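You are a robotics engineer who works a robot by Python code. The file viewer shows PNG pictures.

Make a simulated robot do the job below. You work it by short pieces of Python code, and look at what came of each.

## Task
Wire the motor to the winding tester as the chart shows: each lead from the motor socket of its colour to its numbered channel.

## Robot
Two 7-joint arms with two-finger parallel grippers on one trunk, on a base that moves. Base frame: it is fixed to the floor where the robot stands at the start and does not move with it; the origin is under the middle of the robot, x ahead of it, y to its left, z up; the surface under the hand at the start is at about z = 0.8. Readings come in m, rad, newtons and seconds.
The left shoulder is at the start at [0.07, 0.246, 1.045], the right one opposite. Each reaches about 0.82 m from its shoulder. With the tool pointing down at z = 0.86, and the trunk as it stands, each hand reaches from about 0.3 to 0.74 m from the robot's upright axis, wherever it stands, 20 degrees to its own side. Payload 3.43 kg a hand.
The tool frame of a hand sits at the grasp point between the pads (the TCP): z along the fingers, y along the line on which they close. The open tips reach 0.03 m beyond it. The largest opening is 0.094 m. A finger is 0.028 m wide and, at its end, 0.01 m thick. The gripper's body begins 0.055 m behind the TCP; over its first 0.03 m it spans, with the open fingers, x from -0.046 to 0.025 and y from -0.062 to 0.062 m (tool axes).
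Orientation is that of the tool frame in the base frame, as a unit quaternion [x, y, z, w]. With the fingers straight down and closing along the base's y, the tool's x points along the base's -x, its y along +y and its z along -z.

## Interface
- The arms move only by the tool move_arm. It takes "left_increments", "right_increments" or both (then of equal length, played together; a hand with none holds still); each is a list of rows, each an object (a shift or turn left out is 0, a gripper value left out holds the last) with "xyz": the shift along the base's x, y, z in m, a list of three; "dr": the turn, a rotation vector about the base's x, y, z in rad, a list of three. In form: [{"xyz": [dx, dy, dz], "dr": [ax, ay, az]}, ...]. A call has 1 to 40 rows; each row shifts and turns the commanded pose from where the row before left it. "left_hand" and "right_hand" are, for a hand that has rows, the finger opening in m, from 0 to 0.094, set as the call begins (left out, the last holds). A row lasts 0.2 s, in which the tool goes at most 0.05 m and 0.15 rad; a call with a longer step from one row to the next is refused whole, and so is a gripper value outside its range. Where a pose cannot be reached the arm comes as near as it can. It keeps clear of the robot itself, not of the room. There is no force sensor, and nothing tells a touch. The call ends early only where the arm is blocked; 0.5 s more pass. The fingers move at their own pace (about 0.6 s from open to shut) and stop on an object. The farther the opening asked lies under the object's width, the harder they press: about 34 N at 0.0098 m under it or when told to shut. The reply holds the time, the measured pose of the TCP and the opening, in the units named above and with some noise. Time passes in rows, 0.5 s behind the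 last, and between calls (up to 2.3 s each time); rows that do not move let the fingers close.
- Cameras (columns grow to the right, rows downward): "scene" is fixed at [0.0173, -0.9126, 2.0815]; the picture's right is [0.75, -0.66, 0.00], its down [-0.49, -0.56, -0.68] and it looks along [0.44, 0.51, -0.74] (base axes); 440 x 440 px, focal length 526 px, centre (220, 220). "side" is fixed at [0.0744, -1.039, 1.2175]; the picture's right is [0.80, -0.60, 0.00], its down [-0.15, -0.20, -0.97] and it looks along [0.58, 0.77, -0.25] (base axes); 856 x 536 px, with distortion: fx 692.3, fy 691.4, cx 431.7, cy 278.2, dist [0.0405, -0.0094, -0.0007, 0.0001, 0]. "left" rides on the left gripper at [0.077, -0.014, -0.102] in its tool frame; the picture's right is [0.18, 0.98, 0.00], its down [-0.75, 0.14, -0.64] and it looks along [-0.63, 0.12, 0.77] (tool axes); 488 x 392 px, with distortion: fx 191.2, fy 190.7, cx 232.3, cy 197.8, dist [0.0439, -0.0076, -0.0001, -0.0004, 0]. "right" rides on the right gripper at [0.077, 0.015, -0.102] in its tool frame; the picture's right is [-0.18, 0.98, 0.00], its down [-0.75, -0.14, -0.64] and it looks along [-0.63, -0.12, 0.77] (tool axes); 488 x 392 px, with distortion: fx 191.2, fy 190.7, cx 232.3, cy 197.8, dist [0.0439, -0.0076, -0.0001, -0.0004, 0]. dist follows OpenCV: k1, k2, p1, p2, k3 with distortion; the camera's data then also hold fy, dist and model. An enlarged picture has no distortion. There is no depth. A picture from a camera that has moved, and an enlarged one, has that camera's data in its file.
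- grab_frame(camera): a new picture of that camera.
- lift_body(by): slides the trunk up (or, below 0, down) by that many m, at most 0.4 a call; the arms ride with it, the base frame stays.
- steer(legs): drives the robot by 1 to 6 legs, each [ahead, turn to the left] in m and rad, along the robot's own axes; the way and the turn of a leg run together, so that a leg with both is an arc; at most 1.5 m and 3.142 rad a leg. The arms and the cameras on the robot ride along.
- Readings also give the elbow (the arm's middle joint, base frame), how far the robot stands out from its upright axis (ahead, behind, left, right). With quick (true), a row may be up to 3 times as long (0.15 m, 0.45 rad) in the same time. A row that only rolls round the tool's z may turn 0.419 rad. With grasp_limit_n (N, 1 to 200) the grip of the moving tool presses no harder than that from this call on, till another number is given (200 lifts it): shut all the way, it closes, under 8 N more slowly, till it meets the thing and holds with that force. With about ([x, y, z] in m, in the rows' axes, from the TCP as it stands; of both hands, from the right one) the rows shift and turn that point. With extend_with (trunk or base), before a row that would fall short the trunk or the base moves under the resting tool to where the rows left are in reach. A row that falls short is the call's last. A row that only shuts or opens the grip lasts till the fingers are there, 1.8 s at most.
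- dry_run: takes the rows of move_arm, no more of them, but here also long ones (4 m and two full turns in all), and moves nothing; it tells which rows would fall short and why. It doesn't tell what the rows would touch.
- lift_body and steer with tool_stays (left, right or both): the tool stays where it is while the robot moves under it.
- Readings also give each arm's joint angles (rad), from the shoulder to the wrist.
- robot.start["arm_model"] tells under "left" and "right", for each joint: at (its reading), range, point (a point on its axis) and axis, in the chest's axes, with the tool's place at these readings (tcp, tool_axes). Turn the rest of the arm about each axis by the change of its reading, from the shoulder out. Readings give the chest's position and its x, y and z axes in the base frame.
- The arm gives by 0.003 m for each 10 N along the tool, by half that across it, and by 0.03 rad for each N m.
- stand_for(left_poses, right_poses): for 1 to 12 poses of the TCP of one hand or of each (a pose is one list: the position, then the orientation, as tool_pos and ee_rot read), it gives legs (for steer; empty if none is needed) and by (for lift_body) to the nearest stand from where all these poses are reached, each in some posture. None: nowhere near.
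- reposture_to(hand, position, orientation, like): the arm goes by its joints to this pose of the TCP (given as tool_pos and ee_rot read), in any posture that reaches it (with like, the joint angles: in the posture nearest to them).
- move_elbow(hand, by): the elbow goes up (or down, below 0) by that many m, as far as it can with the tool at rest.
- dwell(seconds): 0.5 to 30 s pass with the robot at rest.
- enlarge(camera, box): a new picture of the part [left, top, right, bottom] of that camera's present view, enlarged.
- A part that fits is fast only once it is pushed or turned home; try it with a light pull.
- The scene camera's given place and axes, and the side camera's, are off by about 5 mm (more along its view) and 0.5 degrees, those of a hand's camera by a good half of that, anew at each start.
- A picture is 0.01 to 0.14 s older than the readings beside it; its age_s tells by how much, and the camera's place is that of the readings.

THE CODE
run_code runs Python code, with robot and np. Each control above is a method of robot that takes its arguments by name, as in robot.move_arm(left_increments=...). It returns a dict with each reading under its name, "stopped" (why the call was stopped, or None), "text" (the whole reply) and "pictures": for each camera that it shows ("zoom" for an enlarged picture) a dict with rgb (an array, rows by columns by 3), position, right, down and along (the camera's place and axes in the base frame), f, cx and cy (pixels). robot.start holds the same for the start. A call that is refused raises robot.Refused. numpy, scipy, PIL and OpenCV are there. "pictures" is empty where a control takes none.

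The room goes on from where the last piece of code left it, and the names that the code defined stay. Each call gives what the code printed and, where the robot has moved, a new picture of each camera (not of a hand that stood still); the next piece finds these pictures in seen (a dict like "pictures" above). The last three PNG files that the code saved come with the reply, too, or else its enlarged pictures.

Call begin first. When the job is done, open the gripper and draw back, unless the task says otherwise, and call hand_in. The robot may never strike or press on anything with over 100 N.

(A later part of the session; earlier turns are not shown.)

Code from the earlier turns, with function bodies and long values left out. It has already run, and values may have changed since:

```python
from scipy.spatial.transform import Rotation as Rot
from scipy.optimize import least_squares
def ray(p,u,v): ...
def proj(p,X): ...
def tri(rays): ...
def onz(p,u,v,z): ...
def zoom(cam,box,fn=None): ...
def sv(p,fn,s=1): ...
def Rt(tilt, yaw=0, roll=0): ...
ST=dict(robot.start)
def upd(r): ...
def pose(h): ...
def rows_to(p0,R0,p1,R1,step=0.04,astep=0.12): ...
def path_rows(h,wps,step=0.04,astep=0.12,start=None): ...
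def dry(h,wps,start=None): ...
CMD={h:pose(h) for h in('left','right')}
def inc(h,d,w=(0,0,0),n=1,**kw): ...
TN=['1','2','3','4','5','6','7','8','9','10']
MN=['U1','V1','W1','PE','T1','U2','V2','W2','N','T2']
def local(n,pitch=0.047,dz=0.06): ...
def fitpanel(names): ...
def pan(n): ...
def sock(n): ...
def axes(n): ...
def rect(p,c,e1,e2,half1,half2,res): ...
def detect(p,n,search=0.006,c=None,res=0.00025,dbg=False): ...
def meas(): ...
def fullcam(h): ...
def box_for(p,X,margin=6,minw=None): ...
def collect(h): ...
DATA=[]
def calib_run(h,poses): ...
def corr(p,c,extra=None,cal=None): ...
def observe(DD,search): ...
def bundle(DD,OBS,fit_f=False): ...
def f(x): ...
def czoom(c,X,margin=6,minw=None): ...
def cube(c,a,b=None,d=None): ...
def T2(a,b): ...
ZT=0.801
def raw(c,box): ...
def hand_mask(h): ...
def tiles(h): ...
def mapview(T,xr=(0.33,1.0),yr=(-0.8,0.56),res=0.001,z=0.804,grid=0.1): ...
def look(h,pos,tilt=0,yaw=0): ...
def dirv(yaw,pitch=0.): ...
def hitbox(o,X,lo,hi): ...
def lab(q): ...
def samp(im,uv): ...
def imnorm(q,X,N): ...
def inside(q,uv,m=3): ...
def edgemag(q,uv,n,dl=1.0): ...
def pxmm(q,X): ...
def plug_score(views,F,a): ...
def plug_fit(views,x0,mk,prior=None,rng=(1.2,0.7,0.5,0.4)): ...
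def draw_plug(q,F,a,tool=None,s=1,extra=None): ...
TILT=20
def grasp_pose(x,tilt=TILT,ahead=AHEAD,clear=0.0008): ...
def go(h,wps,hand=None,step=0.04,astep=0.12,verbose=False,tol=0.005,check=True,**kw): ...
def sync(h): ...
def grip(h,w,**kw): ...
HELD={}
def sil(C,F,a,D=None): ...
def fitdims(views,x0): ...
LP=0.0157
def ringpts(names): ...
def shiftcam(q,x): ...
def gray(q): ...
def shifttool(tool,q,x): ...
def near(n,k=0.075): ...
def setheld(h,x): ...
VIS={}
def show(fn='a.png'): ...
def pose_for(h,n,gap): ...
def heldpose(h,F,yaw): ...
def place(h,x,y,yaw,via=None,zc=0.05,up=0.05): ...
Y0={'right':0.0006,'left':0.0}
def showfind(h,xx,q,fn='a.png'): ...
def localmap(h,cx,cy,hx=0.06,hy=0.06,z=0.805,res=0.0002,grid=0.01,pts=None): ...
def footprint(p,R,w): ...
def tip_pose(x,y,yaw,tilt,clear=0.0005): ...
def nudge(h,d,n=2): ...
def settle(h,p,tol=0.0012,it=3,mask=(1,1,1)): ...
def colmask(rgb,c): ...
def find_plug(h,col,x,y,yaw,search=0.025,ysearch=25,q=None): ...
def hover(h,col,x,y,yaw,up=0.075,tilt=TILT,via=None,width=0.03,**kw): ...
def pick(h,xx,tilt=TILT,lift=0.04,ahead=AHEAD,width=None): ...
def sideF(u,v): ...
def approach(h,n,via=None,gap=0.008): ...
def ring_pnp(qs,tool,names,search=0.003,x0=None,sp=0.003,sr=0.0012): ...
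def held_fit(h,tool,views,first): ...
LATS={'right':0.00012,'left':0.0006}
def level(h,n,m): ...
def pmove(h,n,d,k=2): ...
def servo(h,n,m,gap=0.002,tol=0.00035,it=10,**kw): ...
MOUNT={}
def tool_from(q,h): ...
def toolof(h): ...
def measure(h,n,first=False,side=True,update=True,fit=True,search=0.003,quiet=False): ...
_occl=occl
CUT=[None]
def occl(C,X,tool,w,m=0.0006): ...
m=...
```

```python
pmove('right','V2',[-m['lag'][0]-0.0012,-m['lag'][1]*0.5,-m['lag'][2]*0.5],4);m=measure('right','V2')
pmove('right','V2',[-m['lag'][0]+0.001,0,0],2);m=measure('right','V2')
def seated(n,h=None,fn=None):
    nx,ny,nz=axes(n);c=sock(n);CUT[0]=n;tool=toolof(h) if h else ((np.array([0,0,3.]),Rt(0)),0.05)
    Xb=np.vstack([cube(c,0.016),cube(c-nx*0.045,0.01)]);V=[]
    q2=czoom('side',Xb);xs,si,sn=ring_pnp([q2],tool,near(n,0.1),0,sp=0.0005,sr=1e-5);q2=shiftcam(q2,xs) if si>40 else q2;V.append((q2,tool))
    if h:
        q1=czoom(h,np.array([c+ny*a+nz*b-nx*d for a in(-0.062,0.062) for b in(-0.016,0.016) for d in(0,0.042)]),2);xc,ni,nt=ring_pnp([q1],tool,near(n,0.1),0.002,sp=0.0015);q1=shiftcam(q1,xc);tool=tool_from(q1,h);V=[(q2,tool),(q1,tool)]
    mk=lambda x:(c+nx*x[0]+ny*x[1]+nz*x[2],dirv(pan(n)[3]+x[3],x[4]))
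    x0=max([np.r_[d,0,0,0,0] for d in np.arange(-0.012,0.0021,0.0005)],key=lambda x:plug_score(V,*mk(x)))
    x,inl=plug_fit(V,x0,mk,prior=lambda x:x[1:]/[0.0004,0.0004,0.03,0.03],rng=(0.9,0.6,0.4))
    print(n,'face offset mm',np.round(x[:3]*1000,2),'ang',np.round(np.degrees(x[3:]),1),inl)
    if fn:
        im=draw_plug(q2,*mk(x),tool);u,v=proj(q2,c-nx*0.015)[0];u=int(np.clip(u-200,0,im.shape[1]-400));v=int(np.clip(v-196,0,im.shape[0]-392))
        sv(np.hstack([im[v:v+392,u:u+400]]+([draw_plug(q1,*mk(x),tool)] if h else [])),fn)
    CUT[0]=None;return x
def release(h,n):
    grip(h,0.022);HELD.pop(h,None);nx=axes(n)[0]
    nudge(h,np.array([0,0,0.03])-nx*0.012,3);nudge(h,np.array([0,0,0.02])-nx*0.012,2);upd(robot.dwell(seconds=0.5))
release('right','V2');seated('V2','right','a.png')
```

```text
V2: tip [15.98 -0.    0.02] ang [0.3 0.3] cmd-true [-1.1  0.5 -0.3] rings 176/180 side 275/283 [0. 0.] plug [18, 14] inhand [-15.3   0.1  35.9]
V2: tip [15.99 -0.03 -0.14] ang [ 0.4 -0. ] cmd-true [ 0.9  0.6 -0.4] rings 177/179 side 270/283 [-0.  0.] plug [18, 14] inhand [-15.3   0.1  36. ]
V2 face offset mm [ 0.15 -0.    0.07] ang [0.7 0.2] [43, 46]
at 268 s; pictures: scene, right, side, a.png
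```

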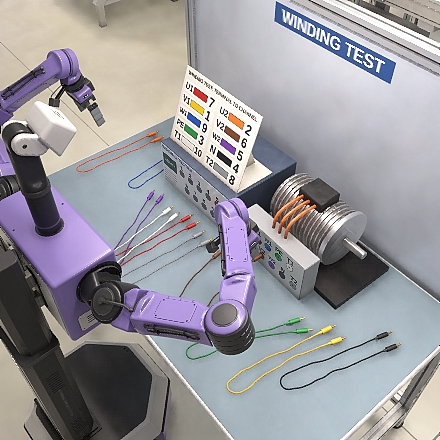

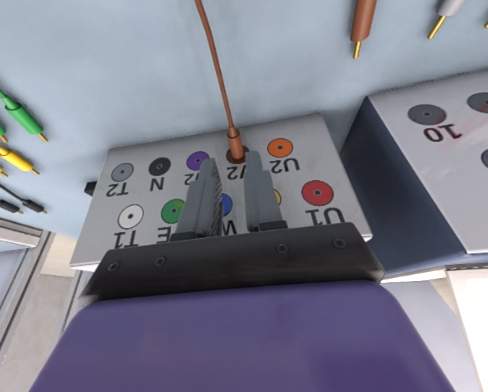

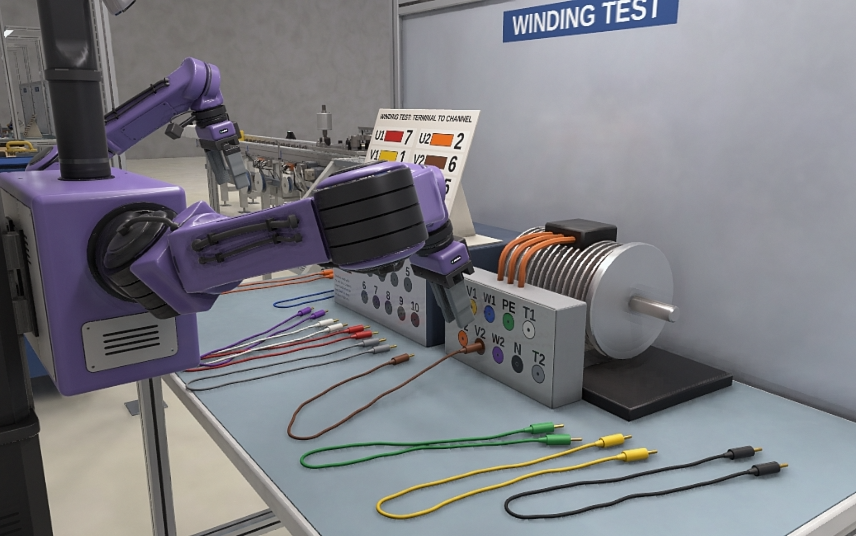

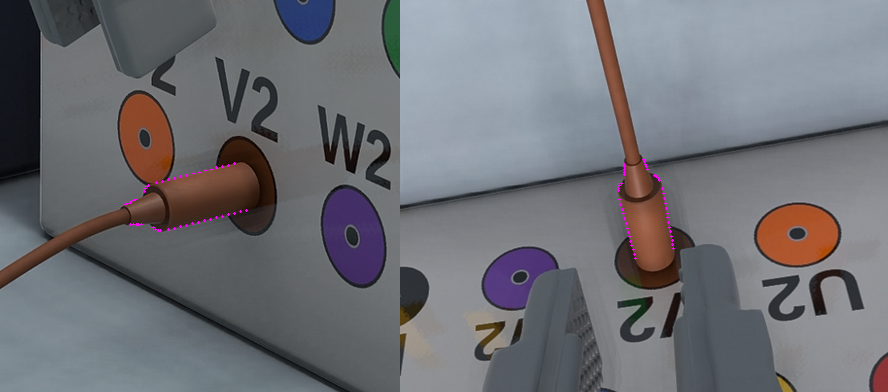

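```python
def servo(h,n,m,gap=0.002,tol=0.00045,it=10,**kw):
    for i in range(it):
        e=m['e']-[-gap,0,0]
        if np.hypot(e[1],e[2])<tol and abs(e[0])<0.0013: break
        g=0.9 if np.linalg.norm(e)>0.0015 else 0.75
        pmove(h,n,-e*g,3 if np.linalg.norm(e)>0.003 else 2);m=measure(h,n,**kw)
    return m
DONE={'V2':'brown'}
def prealign(h,n,side=True):
    CUT[0]=n;m=measure(h,n,first=True,side=side)
    if m['ni']<40 or sum(m['inl'])<25: show();raise Exception('poor measurement')
    if np.degrees(np.hypot(*m['al'][1:]))>0.7: level(h,n,m)
    m=measure(h,n,side=side);show('a.png');return m
def insert(h,n,col,m,side=True):
    CUT[0]=n;kw=dict(side=side,quiet=True);log=[]
    for att in range(4):
        m=servo(h,n,m,**kw);e0=m['e'].copy();l0=m['lag'].copy()
        pmove(h,n,[0.0025-e0[0],-e0[1]*0.5,-e0[2]*0.5],3);m=measure(h,n,**kw)
        print(' try',att,'from',np.round(e0*1000,2),'to',np.round(m['e']*1000,2),'lag',np.round(m['lag']*1000,1),m['ni'],m['inl'])
        if m['e'][0]>0.0012: break
        if np.hypot(*m['e'][1:])<0.0006:
            pmove(h,n,[0.001,0,0],2);m=measure(h,n,**kw);print('   more',np.round(m['e']*1000,2))
            if m['e'][0]>0.0012: break
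        pmove(h,n,[-0.005,0,0],3);m=measure(h,n,**kw)
    else: show('b.png');raise Exception('no entry')
    for i in range(14):
        d0=m['e'][0];lag=m['lag'][0]-l0[0]*0.5;st=min(0.004,max(0.0015,0.0159-d0+0.001),max(0.0062-lag,0))
        if st<0.0004: break
        lat=-(m['lag'][1:]-l0[1:]*0.5)*0.3
        pmove(h,n,[st,lat[0],lat[1]],3);m=measure(h,n,**kw);log.append((round(m['e'][0]*1000,1),round(m['lag'][0]*1000,1)))
        if m['e'][0]>0.0152 and m['e'][0]-d0<0.0004 and m['lag'][0]>0.004: break
    print(' depth,lag',[(float(a),float(b)) for a,b in log],'lat',np.round(m['e'][1:]*1000,2),'inhand',np.round(HELD[h]['F']*1000,1))
    if m['e'][0]<0.0150:
        pmove(h,n,[-m['lag'][0],0,0],3);m=measure(h,n,side=side);show('b.png');raise Exception('not seated')
    pmove(h,n,[-m['lag'][0]-0.0012,-m['lag'][1]*0.5,-m['lag'][2]*0.5],4);m=measure(h,n,**kw);print(' pull: depth',round(m['e'][0]*1000,2),'lag',np.round(m['lag']*1000,1))
    if m['e'][0]<0.0150: show('b.png');raise Exception('came out')
    pmove(h,n,[-m['lag'][0]+0.001,0,0],2)
    release(h,n);x=seated(n,h,'b.png');DONE[n]=col;return x
def carry(h,pts):
    return [heldpose(h,p[:3],p[3]) for p in pts]
xx,inl,q=hover('right','grey',0.703,-0.085,-3,via=[([0.66,-0.25,0.95],Rt(20,0))],search=0.015);showfind('right',xx,q,'c.png');assert inl>50
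pick('right',xx)
approach('right','T2',via=carry('right',[(0.66,-0.10,0.92,-5),(0.66,-0.39,0.92,-15)]))
m=prealign('right','T2')
```

```text
grey plug [ 0.6979 -0.0861] -5.5 inl 83
picked: err [ 1.2 -0.1  0. ] w 0.0113 0.0113 elbow [0.5143, -0.3793, 1.169] chest z 1.0415
T2: tip [-7.45 -1.09  1.44] ang [0.  1.4] cmd-true [-1.1  0.9 -0.4] rings 133/136 side 50/52 [0.1 0.1] plug [17, 32] inhand [-15.3   0.   33.6]
T2: tip [-7.32 -1.11  1.68] ang [ 0. -0.] cmd-true [-1.2  0.9 -0.6] rings 133/135 side 45/51 [0.1 0.1] plug [16, 32] inhand [-15.3   0.   33.6]
at 284 s; pictures: scene, right, side, c.png, a.png
```

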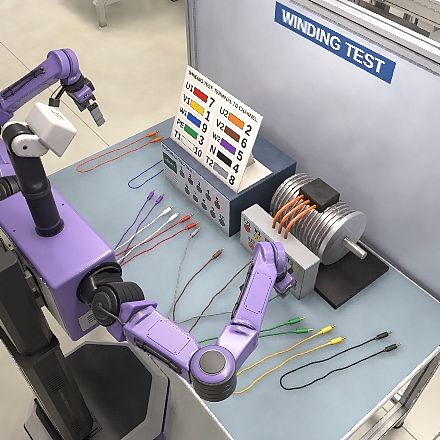

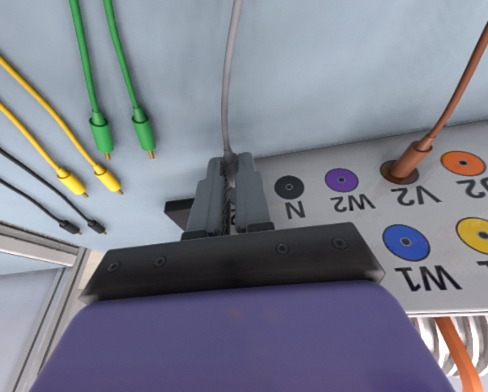

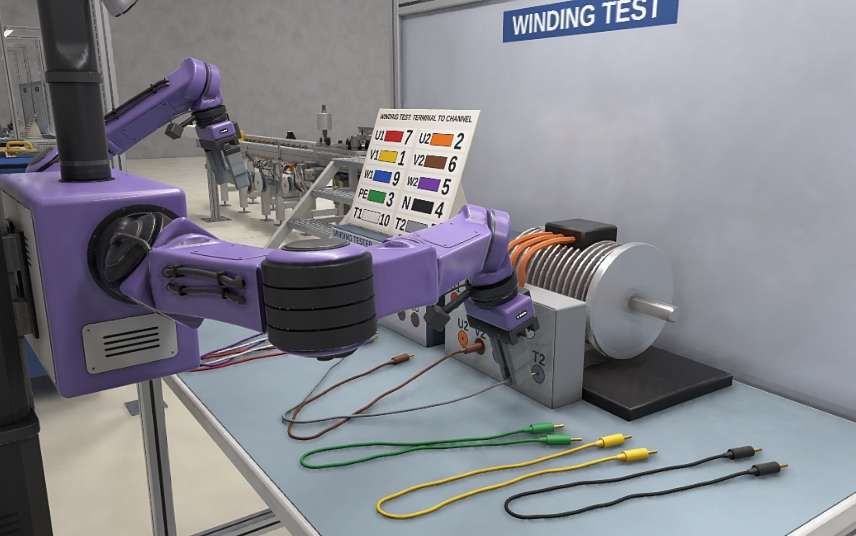

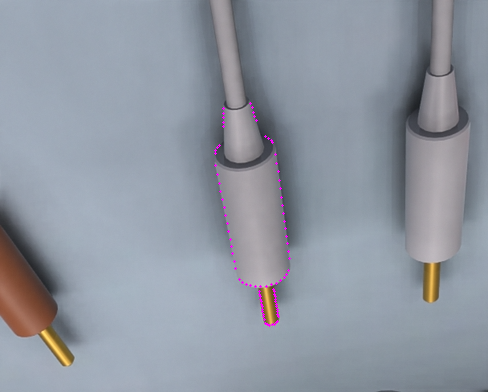

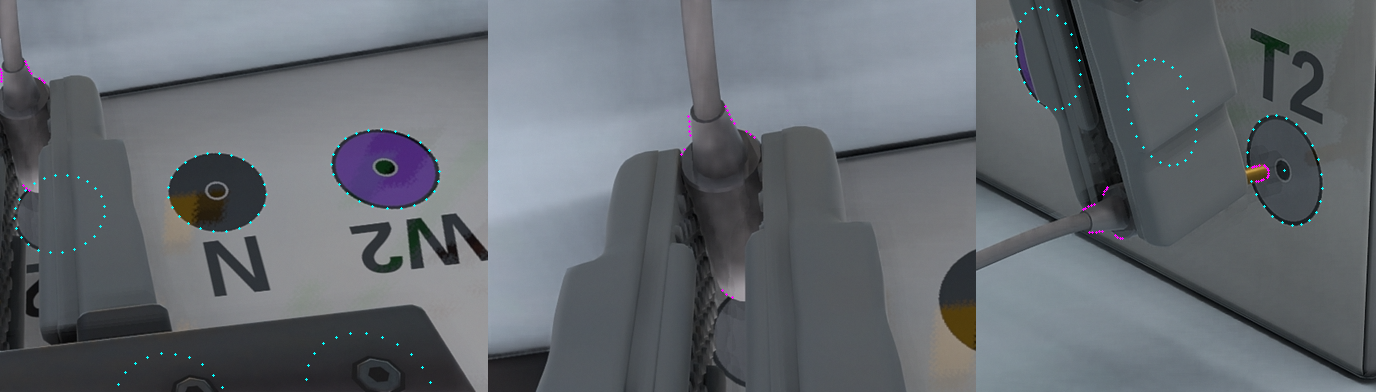

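```python
insert('right','T2','grey',m)
```

```text
try 0 from [-2.25  0.36  0.05] to [ 2.5  -0.19  0.16] lag [-0.3  1.2 -0.1] 131 [15, 15]
 depth,lag [(5.4, 0.8), (9.2, 1.0), (11.1, 3.0), (14.2, 2.8), (15.7, 4.1), (15.7, 5.5)] lat [-0.16  0.19] inhand [-15.5   0.1  33.5]
 pull: depth 15.61 lag [-0.8  0.3  0.1]
T2 face offset mm [0.29 0.01 0.1 ] ang [ 0.4 -0.1] [33, 40]
at 303 s; pictures: scene, right, side, b.png
```

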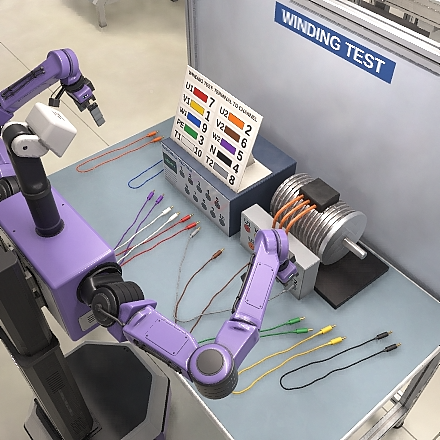

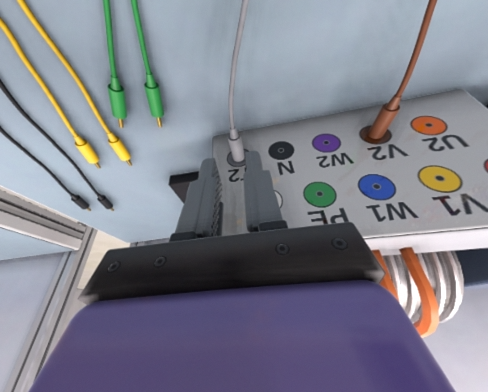

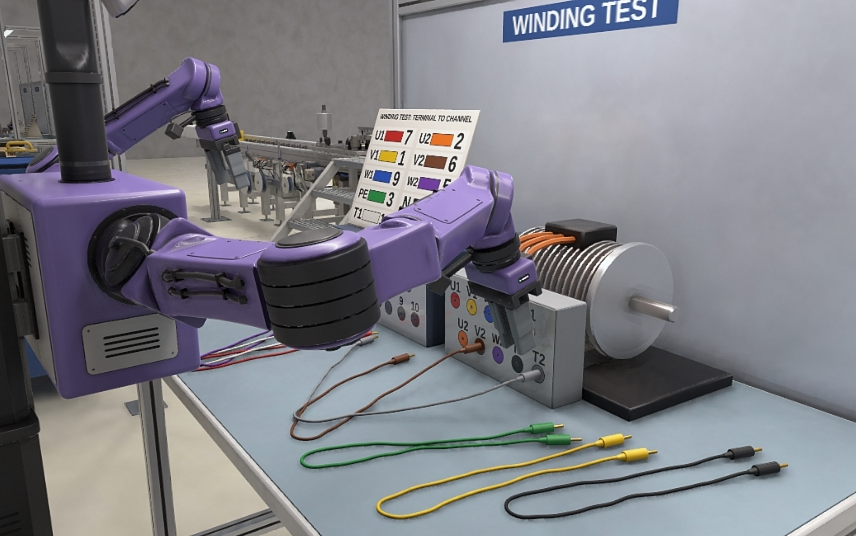

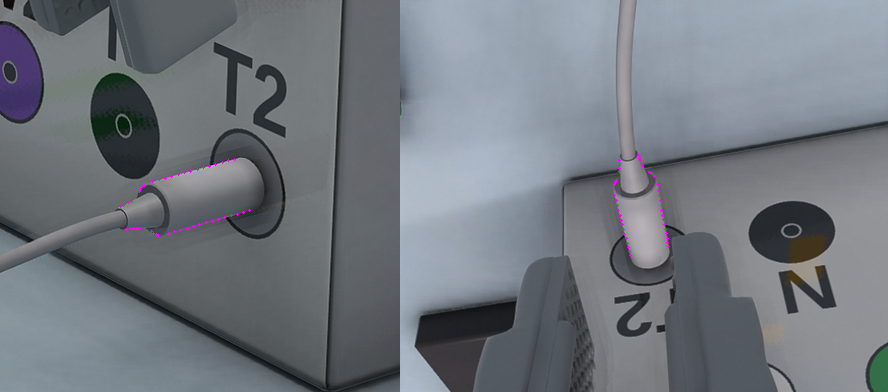

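```python
AHEAD=0.0285
def grasp_pose(x,tilt=TILT,ahead=None,clear=0.0008):
    t=np.radians(tilt);a=dirv(x[2]);ahead=ahead or AHEAD
    return np.array([x[0],x[1],ZT+clear+0.03*np.cos(t)+0.0145*np.sin(t)])-a*ahead,Rt(tilt,np.degrees(x[2]))
pick.__defaults__=(TILT,0.04,None,None)
go('right',[([0.68,-0.45,0.96],Rt(20,-10))])
for uv in[(753,451),(779,467)]:
    F0=sideF(*uv);print(F0)
    for t in(20,28):
        p,R=grasp_pose([F0[0],F0[1],np.radians(-14)],t);print(t,dry('right',[(p+[0,0,0.07],R),(p,R)])['text'])
```

```text
[ 0.8494 -0.661   0.8075]
20 every row is in reach
28 every row is in reach
[ 0.837  -0.699   0.8075]
20 right hand would fall short: row 4 (row 4: the arm is stretched; short by 0.034 m and 0.0 rad; no clear posture reaches the last pose from here; it does with the base 0.1 m ahead and 0.0 to the left; it does with the tool turned by [-0.122, -0.506, 0.0] rad about the base axes; with extend_with the robot looks for a place from which the rows are in reach)
28 every row is in reach
at 304 s; pictures: scene, right, side
```

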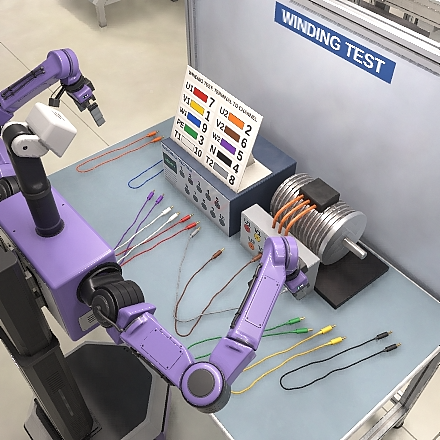

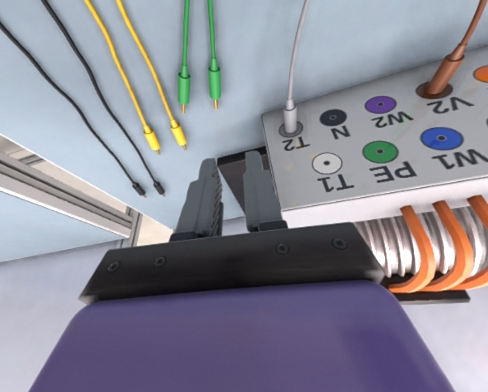

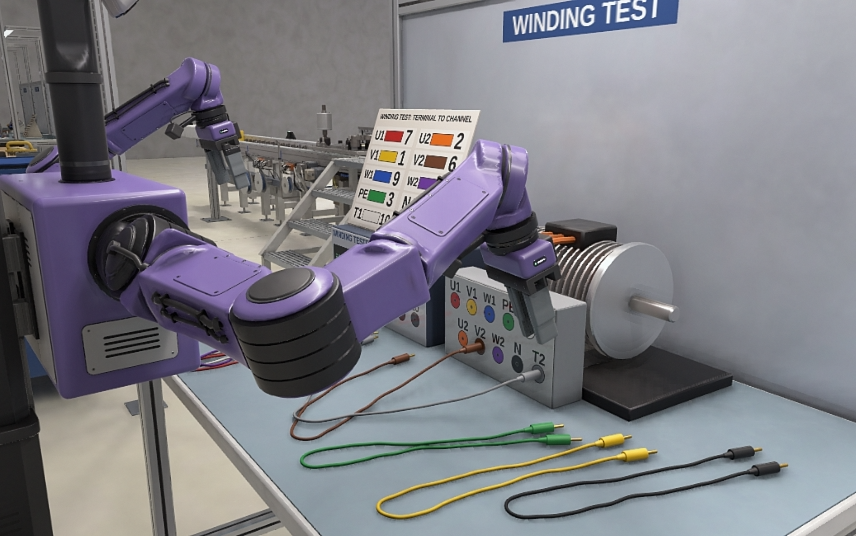

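```python
xx,inl,q=hover('right','black',0.849,-0.661,-14,tilt=23,via=[([0.70,-0.62,0.96],Rt(22,-14))],search=0.015);showfind('right',xx,q,'c.png');assert inl>50
pick('right',xx,tilt=23)
approach('right','N',via=carry('right',[(0.76,-0.63,0.90,-14),(0.68,-0.52,0.93,0),(0.67,-0.35,0.92,10)]))
m=prealign('right','N')
```

```text
black plug [ 0.8459 -0.66  ] -18.7 inl 70
picked: err [ 0.6 -1.1 -0.4] w 0.0111 0.0111 elbow [0.4468, -0.488, 1.0891] chest z 1.0421
N: tip [-5.11 -0.3   1.92] ang [0.2 1.1] cmd-true [-1.4  0.6 -0.3] rings 122/125 side 162/170 [0. 0.] plug [18, 30] inhand [-17.3   0.2  35.1]
N: tip [-5.4  -0.11  1.85] ang [-0.2  0.1] cmd-true [-0.9  0.  -0.4] rings 124/127 side 168/175 [0.  0.1] plug [19, 31] inhand [-17.3   0.2  35.3]
at 321 s; pictures: scene, right, side, c.png, a.png
```

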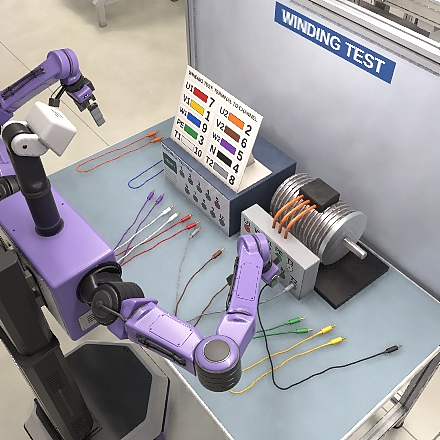

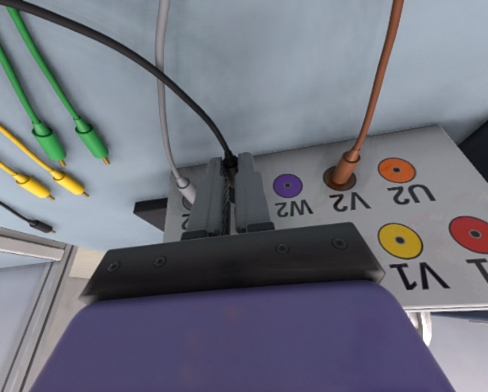

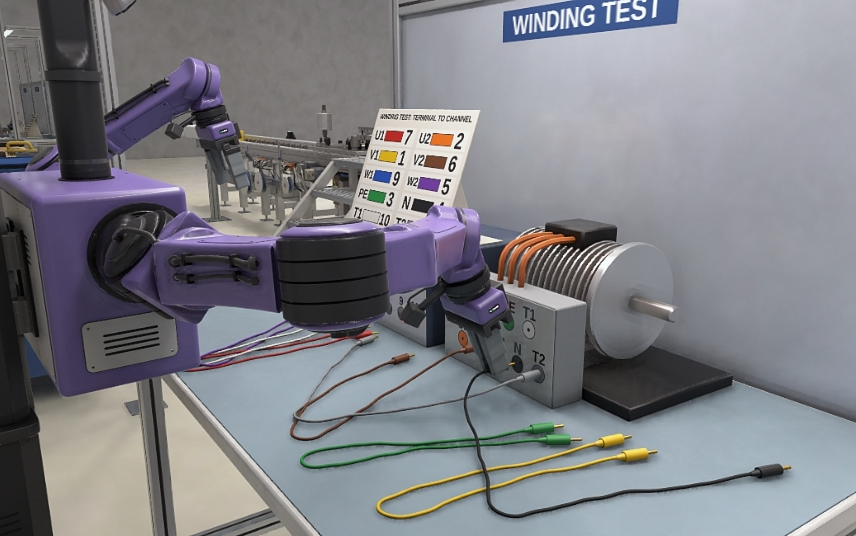

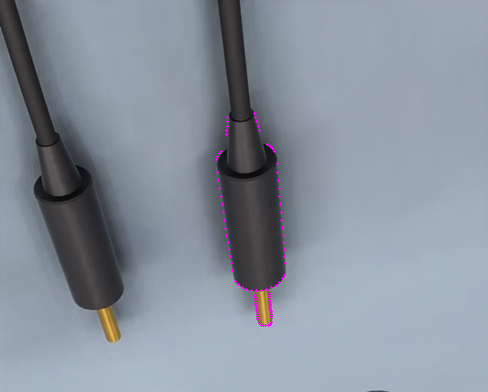

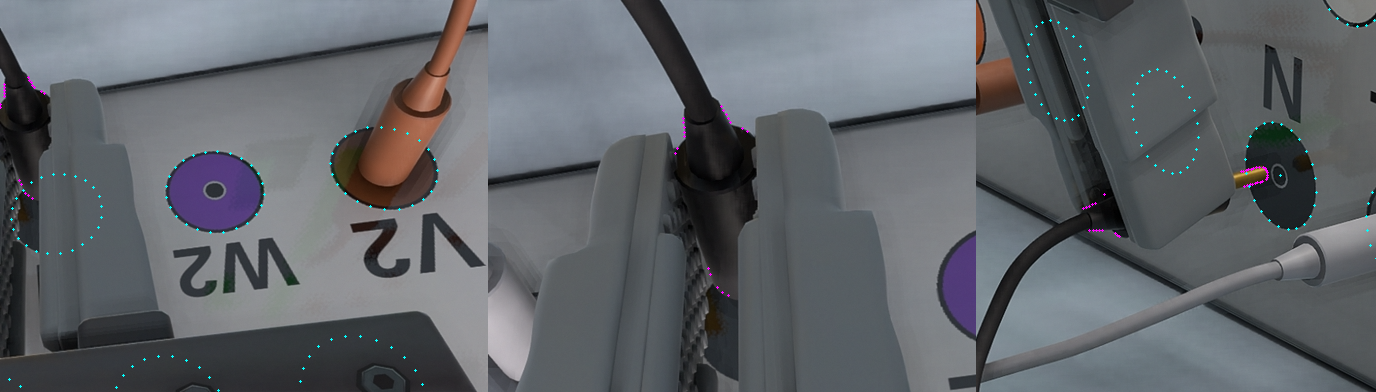

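```python
insert('right','N','black',m)
go('right',[([0.66,-0.3,0.97],Rt(10,0))])
T=[look('right',[0.62,-0.08,1.0],0),look('right',[0.53,-0.05,1.02],-18),look('right',[0.62,0.12,1.0],0,20)]
sv(mapview(T,xr=(0.34,0.78),yr=(-0.42,0.28),res=0.0007,grid=0.05),'a.png')
```

```text
try 0 from [-2.42 -0.25 -0.12] to [ 2.74  0.03 -0.27] lag [-0.1  1.   0.2] 118 [20, 15]
 depth,lag [(5.1, 1.6), (9.5, 0.9), (11.4, 2.8), (14.9, 2.6), (16.1, 3.3), (16.1, 4.8)] lat [-0.08 -0.52] inhand [-17.4   0.1  35.4]
 pull: depth 16.04 lag [-0.7  0.4  0.4]
N face offset mm [0. 0. 0.] ang [0. 0.] [41, 44]
at 352 s; pictures: scene, right, side, b.png, a.png
```

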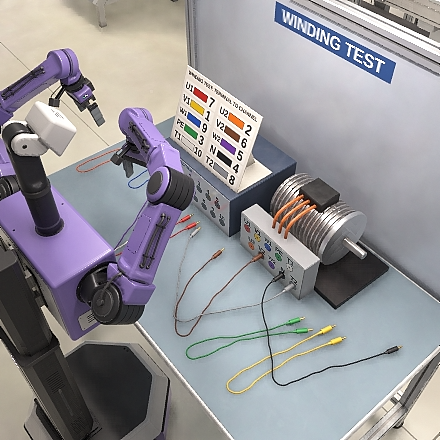

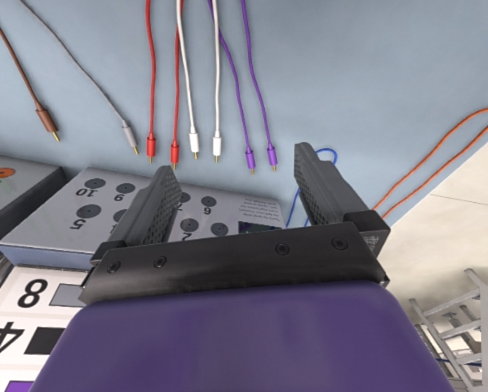

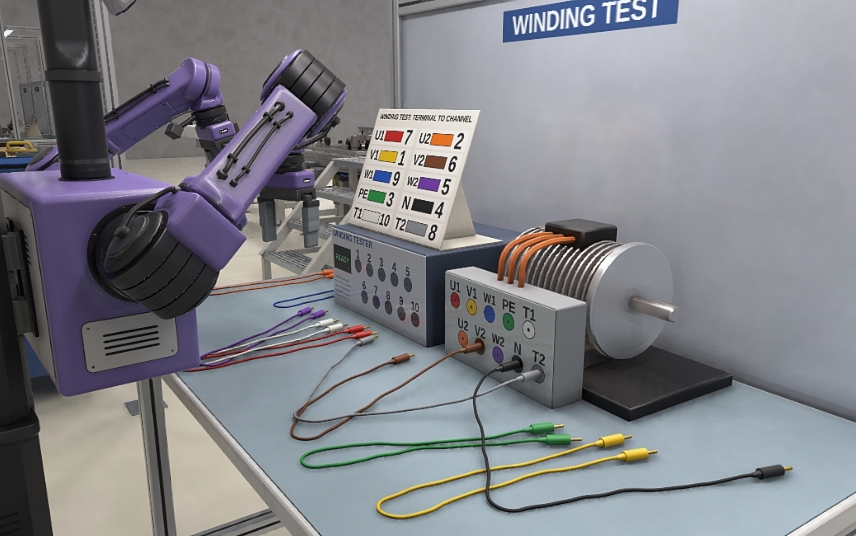

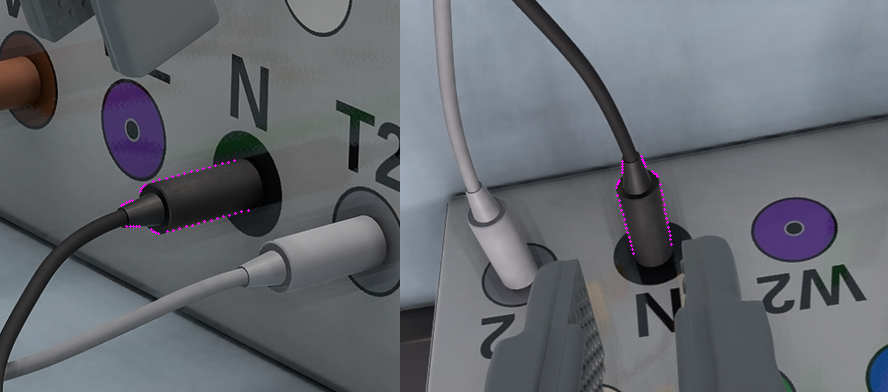

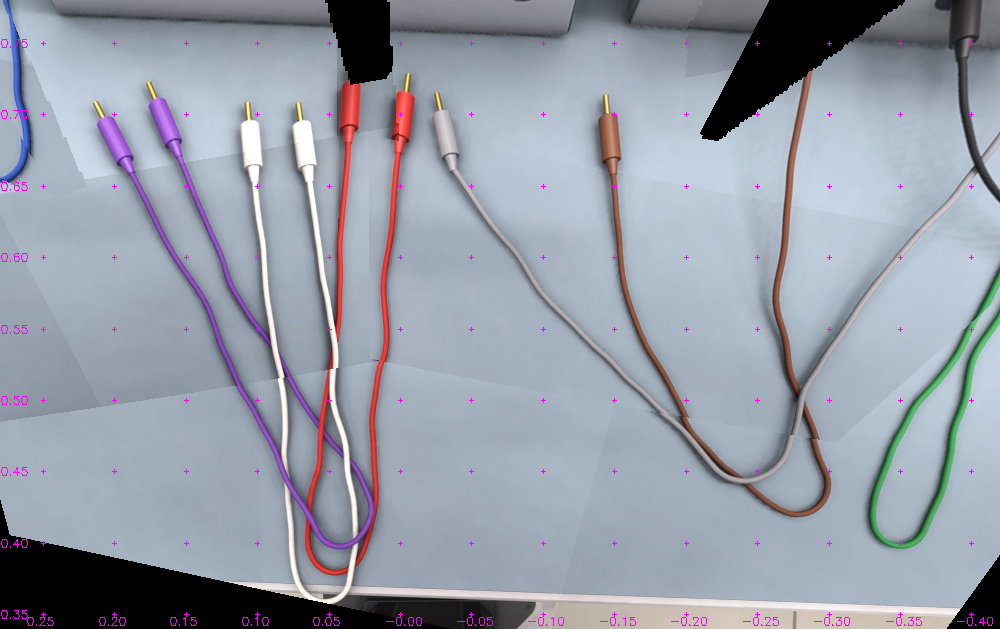

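```python
def plug_fit(views,x0,mk,prior=None,rng=(1.2,0.7,0.5,0.4)):
    x=np.array(x0,float)
    for w in rng:
        F,a=mk(x);M=[]
        for q,tool in views:
            X,N,W=sil(q['position'],F,a);uv,n=imnorm(q,X,N);ok=inside(q,uv);k=pxmm(q,F)
            if tool: ok&=~occl(q['position'],X,tool[0],tool[1])
            t=np.arange(-w*k-1,w*k+1.01,0.25);g=edgemag(q,uv[:,None]+t[None,:,None]*n[:,None],n[:,None])
            j=(g*np.exp(-0.5*(t/(w*k*1.2+1))**2)).argmax(1);gm=g[np.arange(len(j)),j];ok&=(j>0)&(j<len(t)-1)&(gm>3)
            M.append((q,uv+t[j][:,None]*n,n,W*ok*np.minimum(1,gm/12),k))
        def f(x):
            F,a=mk(x);r=[((proj(q,sil(q['position'],F,a)[0])-e)*n).sum(1)*W/max(0.15*k,0.6) for q,e,n,W,k in M]
            return np.concatenate(r+([prior(x)] if prior else []))
        sc=np.where(np.arange(len(x))<(2 if len(x)==3 else 3),1e-3,2e-2)
        x=x+least_squares(lambda d:f(x+d*sc),np.zeros(len(x)),loss='cauchy',max_nfev=20).x*sc
    r=f(x);inl=[];i=0
    for q,e,n,W,k in M: inl.append(int(((abs(r[i:i+len(W)])<1.5)&(W>0.3)).sum()));i+=len(W)
    return x,inl
xx,inl,q=hover('right','purple',0.697,0.207,26,search=0.012);showfind('right',xx,q,'c.png');assert inl>50
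pick('right',xx)
go('right',carry('right',[(0.65,0.15,0.93,15),(0.63,0.0,0.95,0),(0.64,-0.15,0.94,-20)]),step=0.025)
```

```text
purple plug [0.692  0.2045] 26.9 inl 83
picked: err [ 0.2 -0.6 -0.7] w 0.0114 0.0114 elbow [0.5288, -0.1403, 1.1747] chest z 1.041
at 363 s; pictures: scene, right, side, c.png
```

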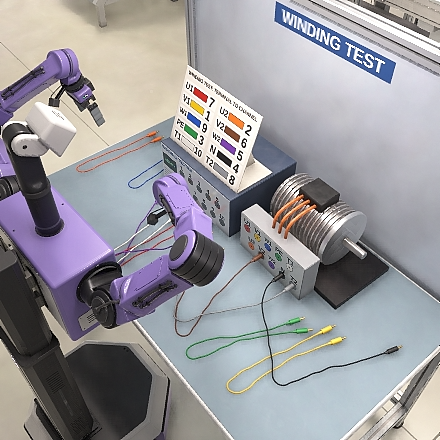

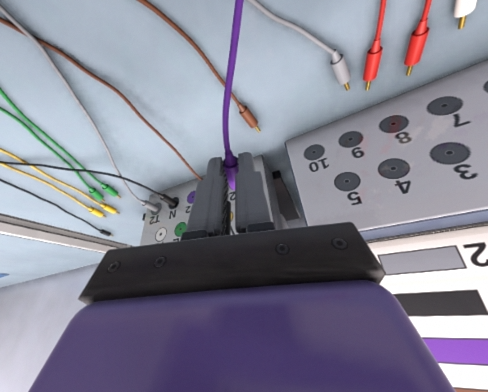

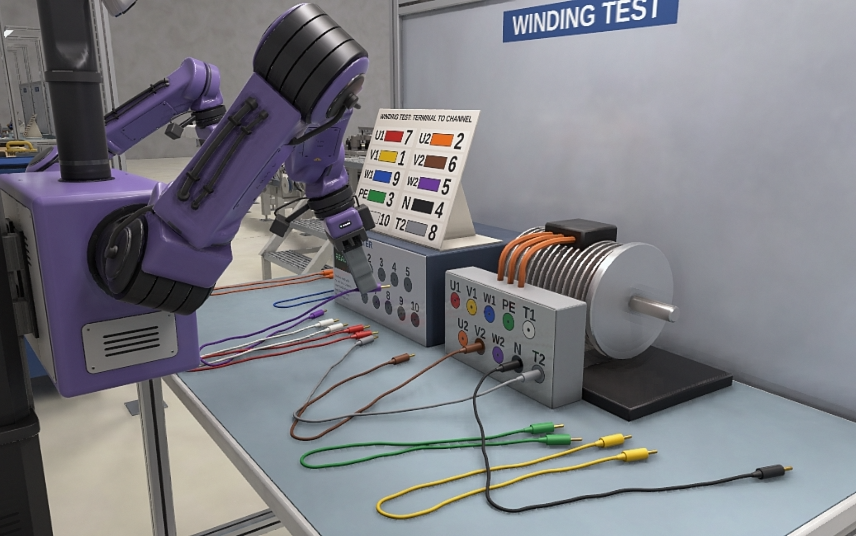

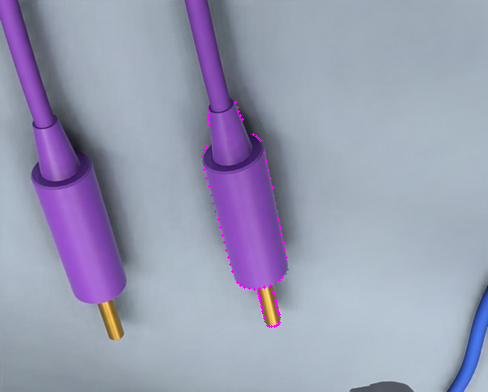

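```python
approach('right','W2',via=carry('right',[(0.68,-0.30,0.90,-15)]))
m=prealign('right','W2')
assert m['inl'][1]>22 and m['inl'][0]>10
insert('right','W2','purple',m)
```

```text
W2: tip [-7.33 -1.7   0.05] ang [-0.2  1.7] cmd-true [0.5 1.4 0.8] rings 178/186 side 295/306 [0.1 0.1] plug [18, 36] inhand [-19.   -0.1  34.8]
W2: tip [-7.25 -1.15  0.39] ang [ 0.3 -0. ] cmd-true [0.4 1.3 0.5] rings 172/184 side 293/309 [0.1 0.1] plug [18, 35] inhand [-19.    0.   34.8]
 try 0 from [-2.02  0.42  0.01] to [ 2.51 -0.2  -0.24] lag [0.7 1.6 0.7] 175 [18, 21]
 depth,lag [(4.9, 2.2), (7.9, 3.2), (10.1, 4.1), (11.6, 4.7), (14.0, 4.2), (15.8, 4.6), (15.9, 6.0)] lat [-0.01  0.02] inhand [-19.2   0.   34.7]
 pull: depth 15.85 lag [-0.8  0.4  0.5]
W2 face offset mm [0.07 0.01 0.07] ang [0.3 0.2] [46, 46]
at 389 s; pictures: scene, right, side, a.png, b.png
```

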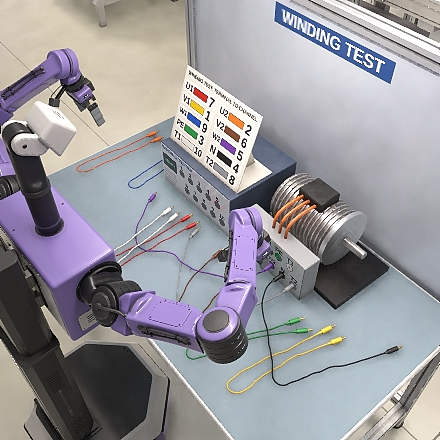

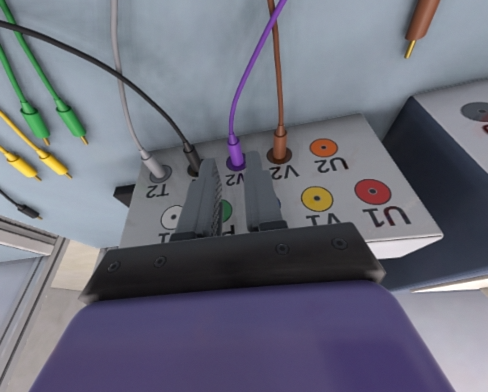

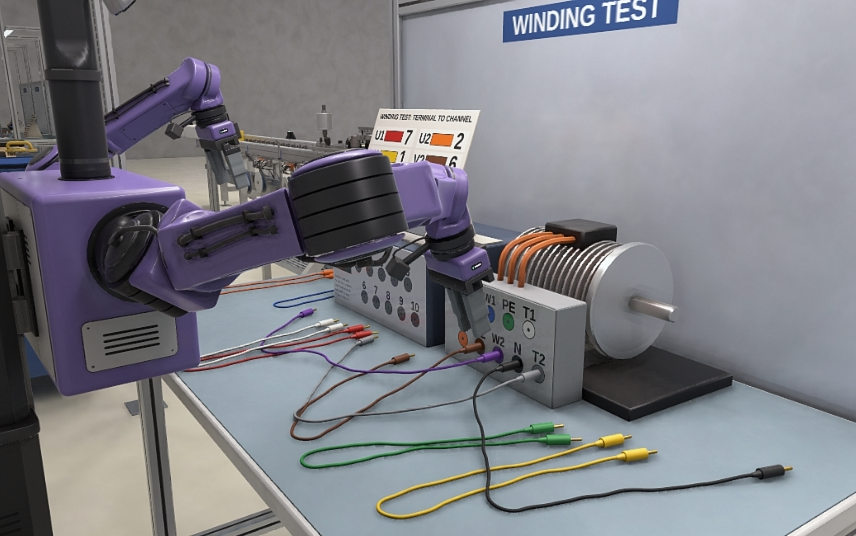

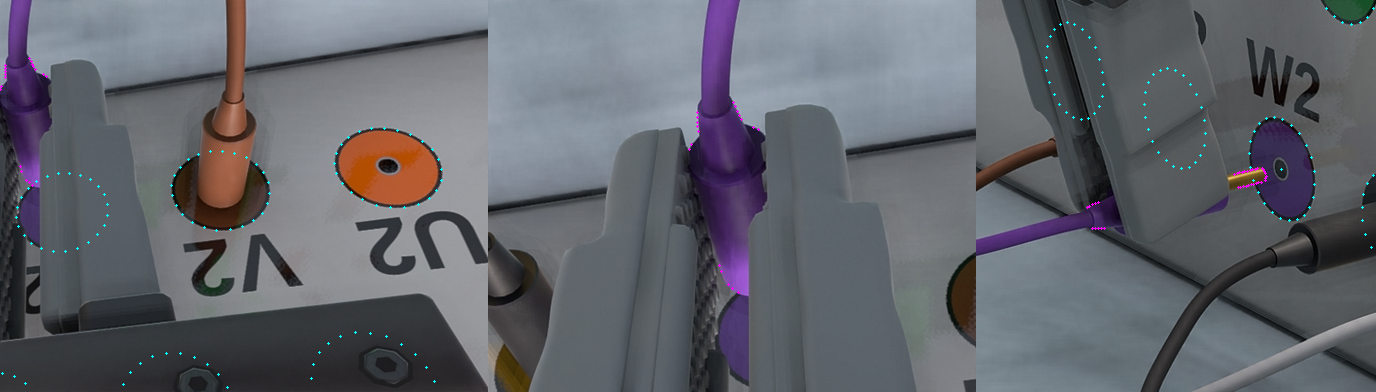

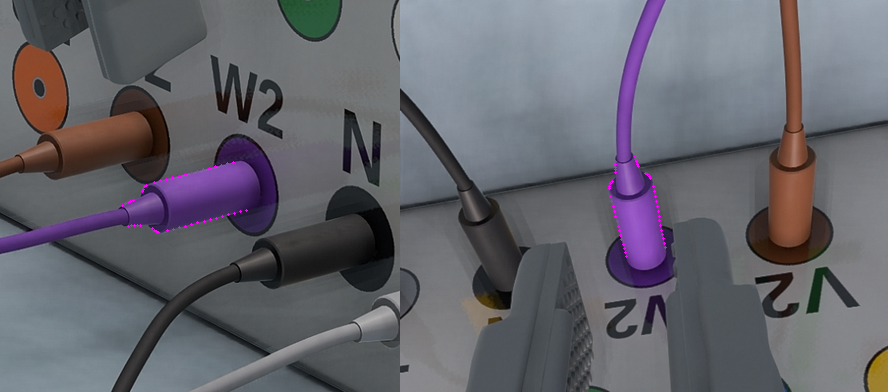

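```python
xx,inl,q=hover('right','white',0.695,0.068,4,via=[([0.67,-0.2,0.95],Rt(20,0))],search=0.012);showfind('right',xx,q,'c.png');assert inl>50
print(q['position'])
pick('right',xx,width=0.026)
approach('right','10',via=carry('right',[(0.68,0.06,0.89,0),(0.69,-0.08,0.89,-5)]))
m=prealign('right','10')
```

```text
white plug [0.6902 0.0688] 8.1 inl 83
[0.5482 0.0714 0.979 ]
picked: err [ 0.3  0.6 -0.8] w 0.0109 0.0109 elbow [0.5271, -0.2347, 1.2054] chest z 1.0404
10: tip [-8.17 -1.18  0.35] ang [ 0.  -0.4] cmd-true [ 0.8  0.9 -0.4] rings 128/131 side 89/95 [ 0. -0.] plug [14, 41] inhand [-18.4  -0.1  34.6]
10: tip [-8.19 -1.04  0.14] ang [ 0.  -0.5] cmd-true [ 0.9  0.9 -0.1] rings 128/129 side 91/96 [ 0. -0.] plug [14, 42] inhand [-18.4   0.   34.6]
at 404 s; pictures: scene, right, side, c.png, a.png
```

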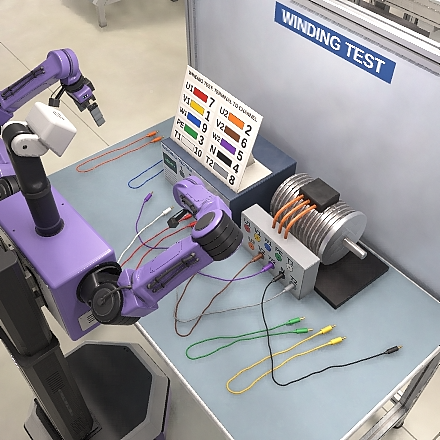

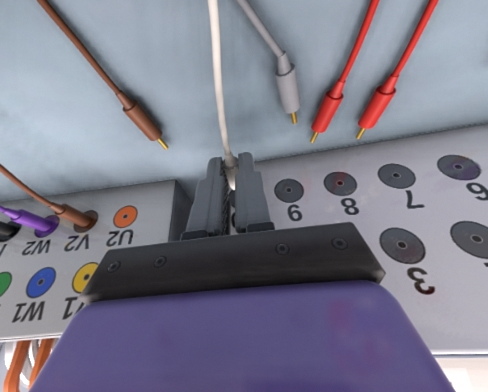

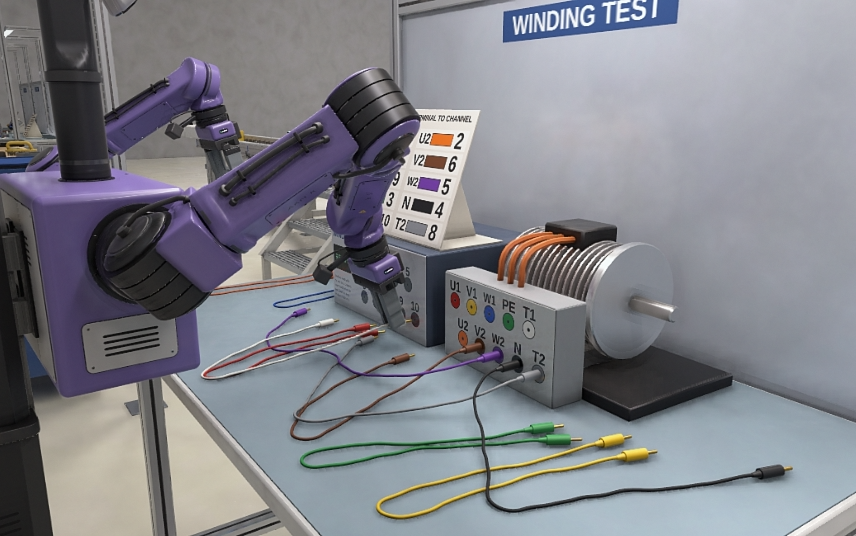

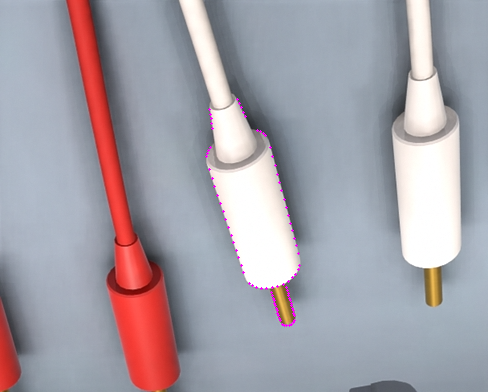

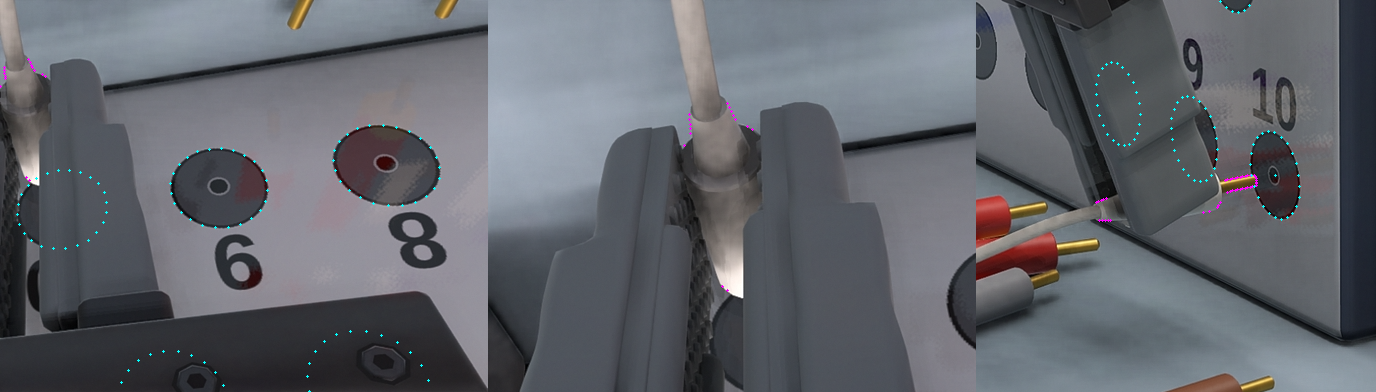

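```python
insert('right','10','white',m)
xx,inl,q=hover('right','white',0.691,0.105,4,via=[([0.67,0.0,0.94],Rt(20,0))],search=0.015);assert inl>50
pick('right',xx)
approach('right','T1',via=carry('right',[(0.66,0.09,0.93,0),(0.65,-0.1,0.98,-10),(0.66,-0.36,0.96,-15)]))
m=prealign('right','T1')
```

```text
try 0 from [-2.31  0.39  0.12] to [ 3.12 -0.1  -0.17] lag [0.5 1.2 1. ] 123 [14, 28]
 depth,lag [(5.3, 2.3), (9.4, 2.1), (10.9, 4.6), (11.3, 6.2), (11.5, 6.6)] lat [-0.12  0.18] inhand [-18.7   0.1  34.5]
10: tip [11.38 -0.21  0.18] ang [-0.1  0.2] cmd-true [0.5 0.7 0.7] rings 127/130 side 49/49 [-0.  0.] plug [15, 12] inhand [-18.7   0.1  34.6]
Traceback (most recent call last):
  File "code52", line 2, in <module>
    insert('right','10','white',m)
    ~~~~~~^^^^^^^^^^^^^^^^^^^^^^^^
  File "code44", line 35, in insert
    pmove(h,n,[-m['lag'][0],0,0],3);m=measure(h,n,side=side);show('b.png');raise Exception('not seated')
                                                                           ^^^^^^^^^^^^^^^^^^^^^^^^^^^^^
Exception: not seated
at 422 s; pictures: scene, right, side, b.png
```

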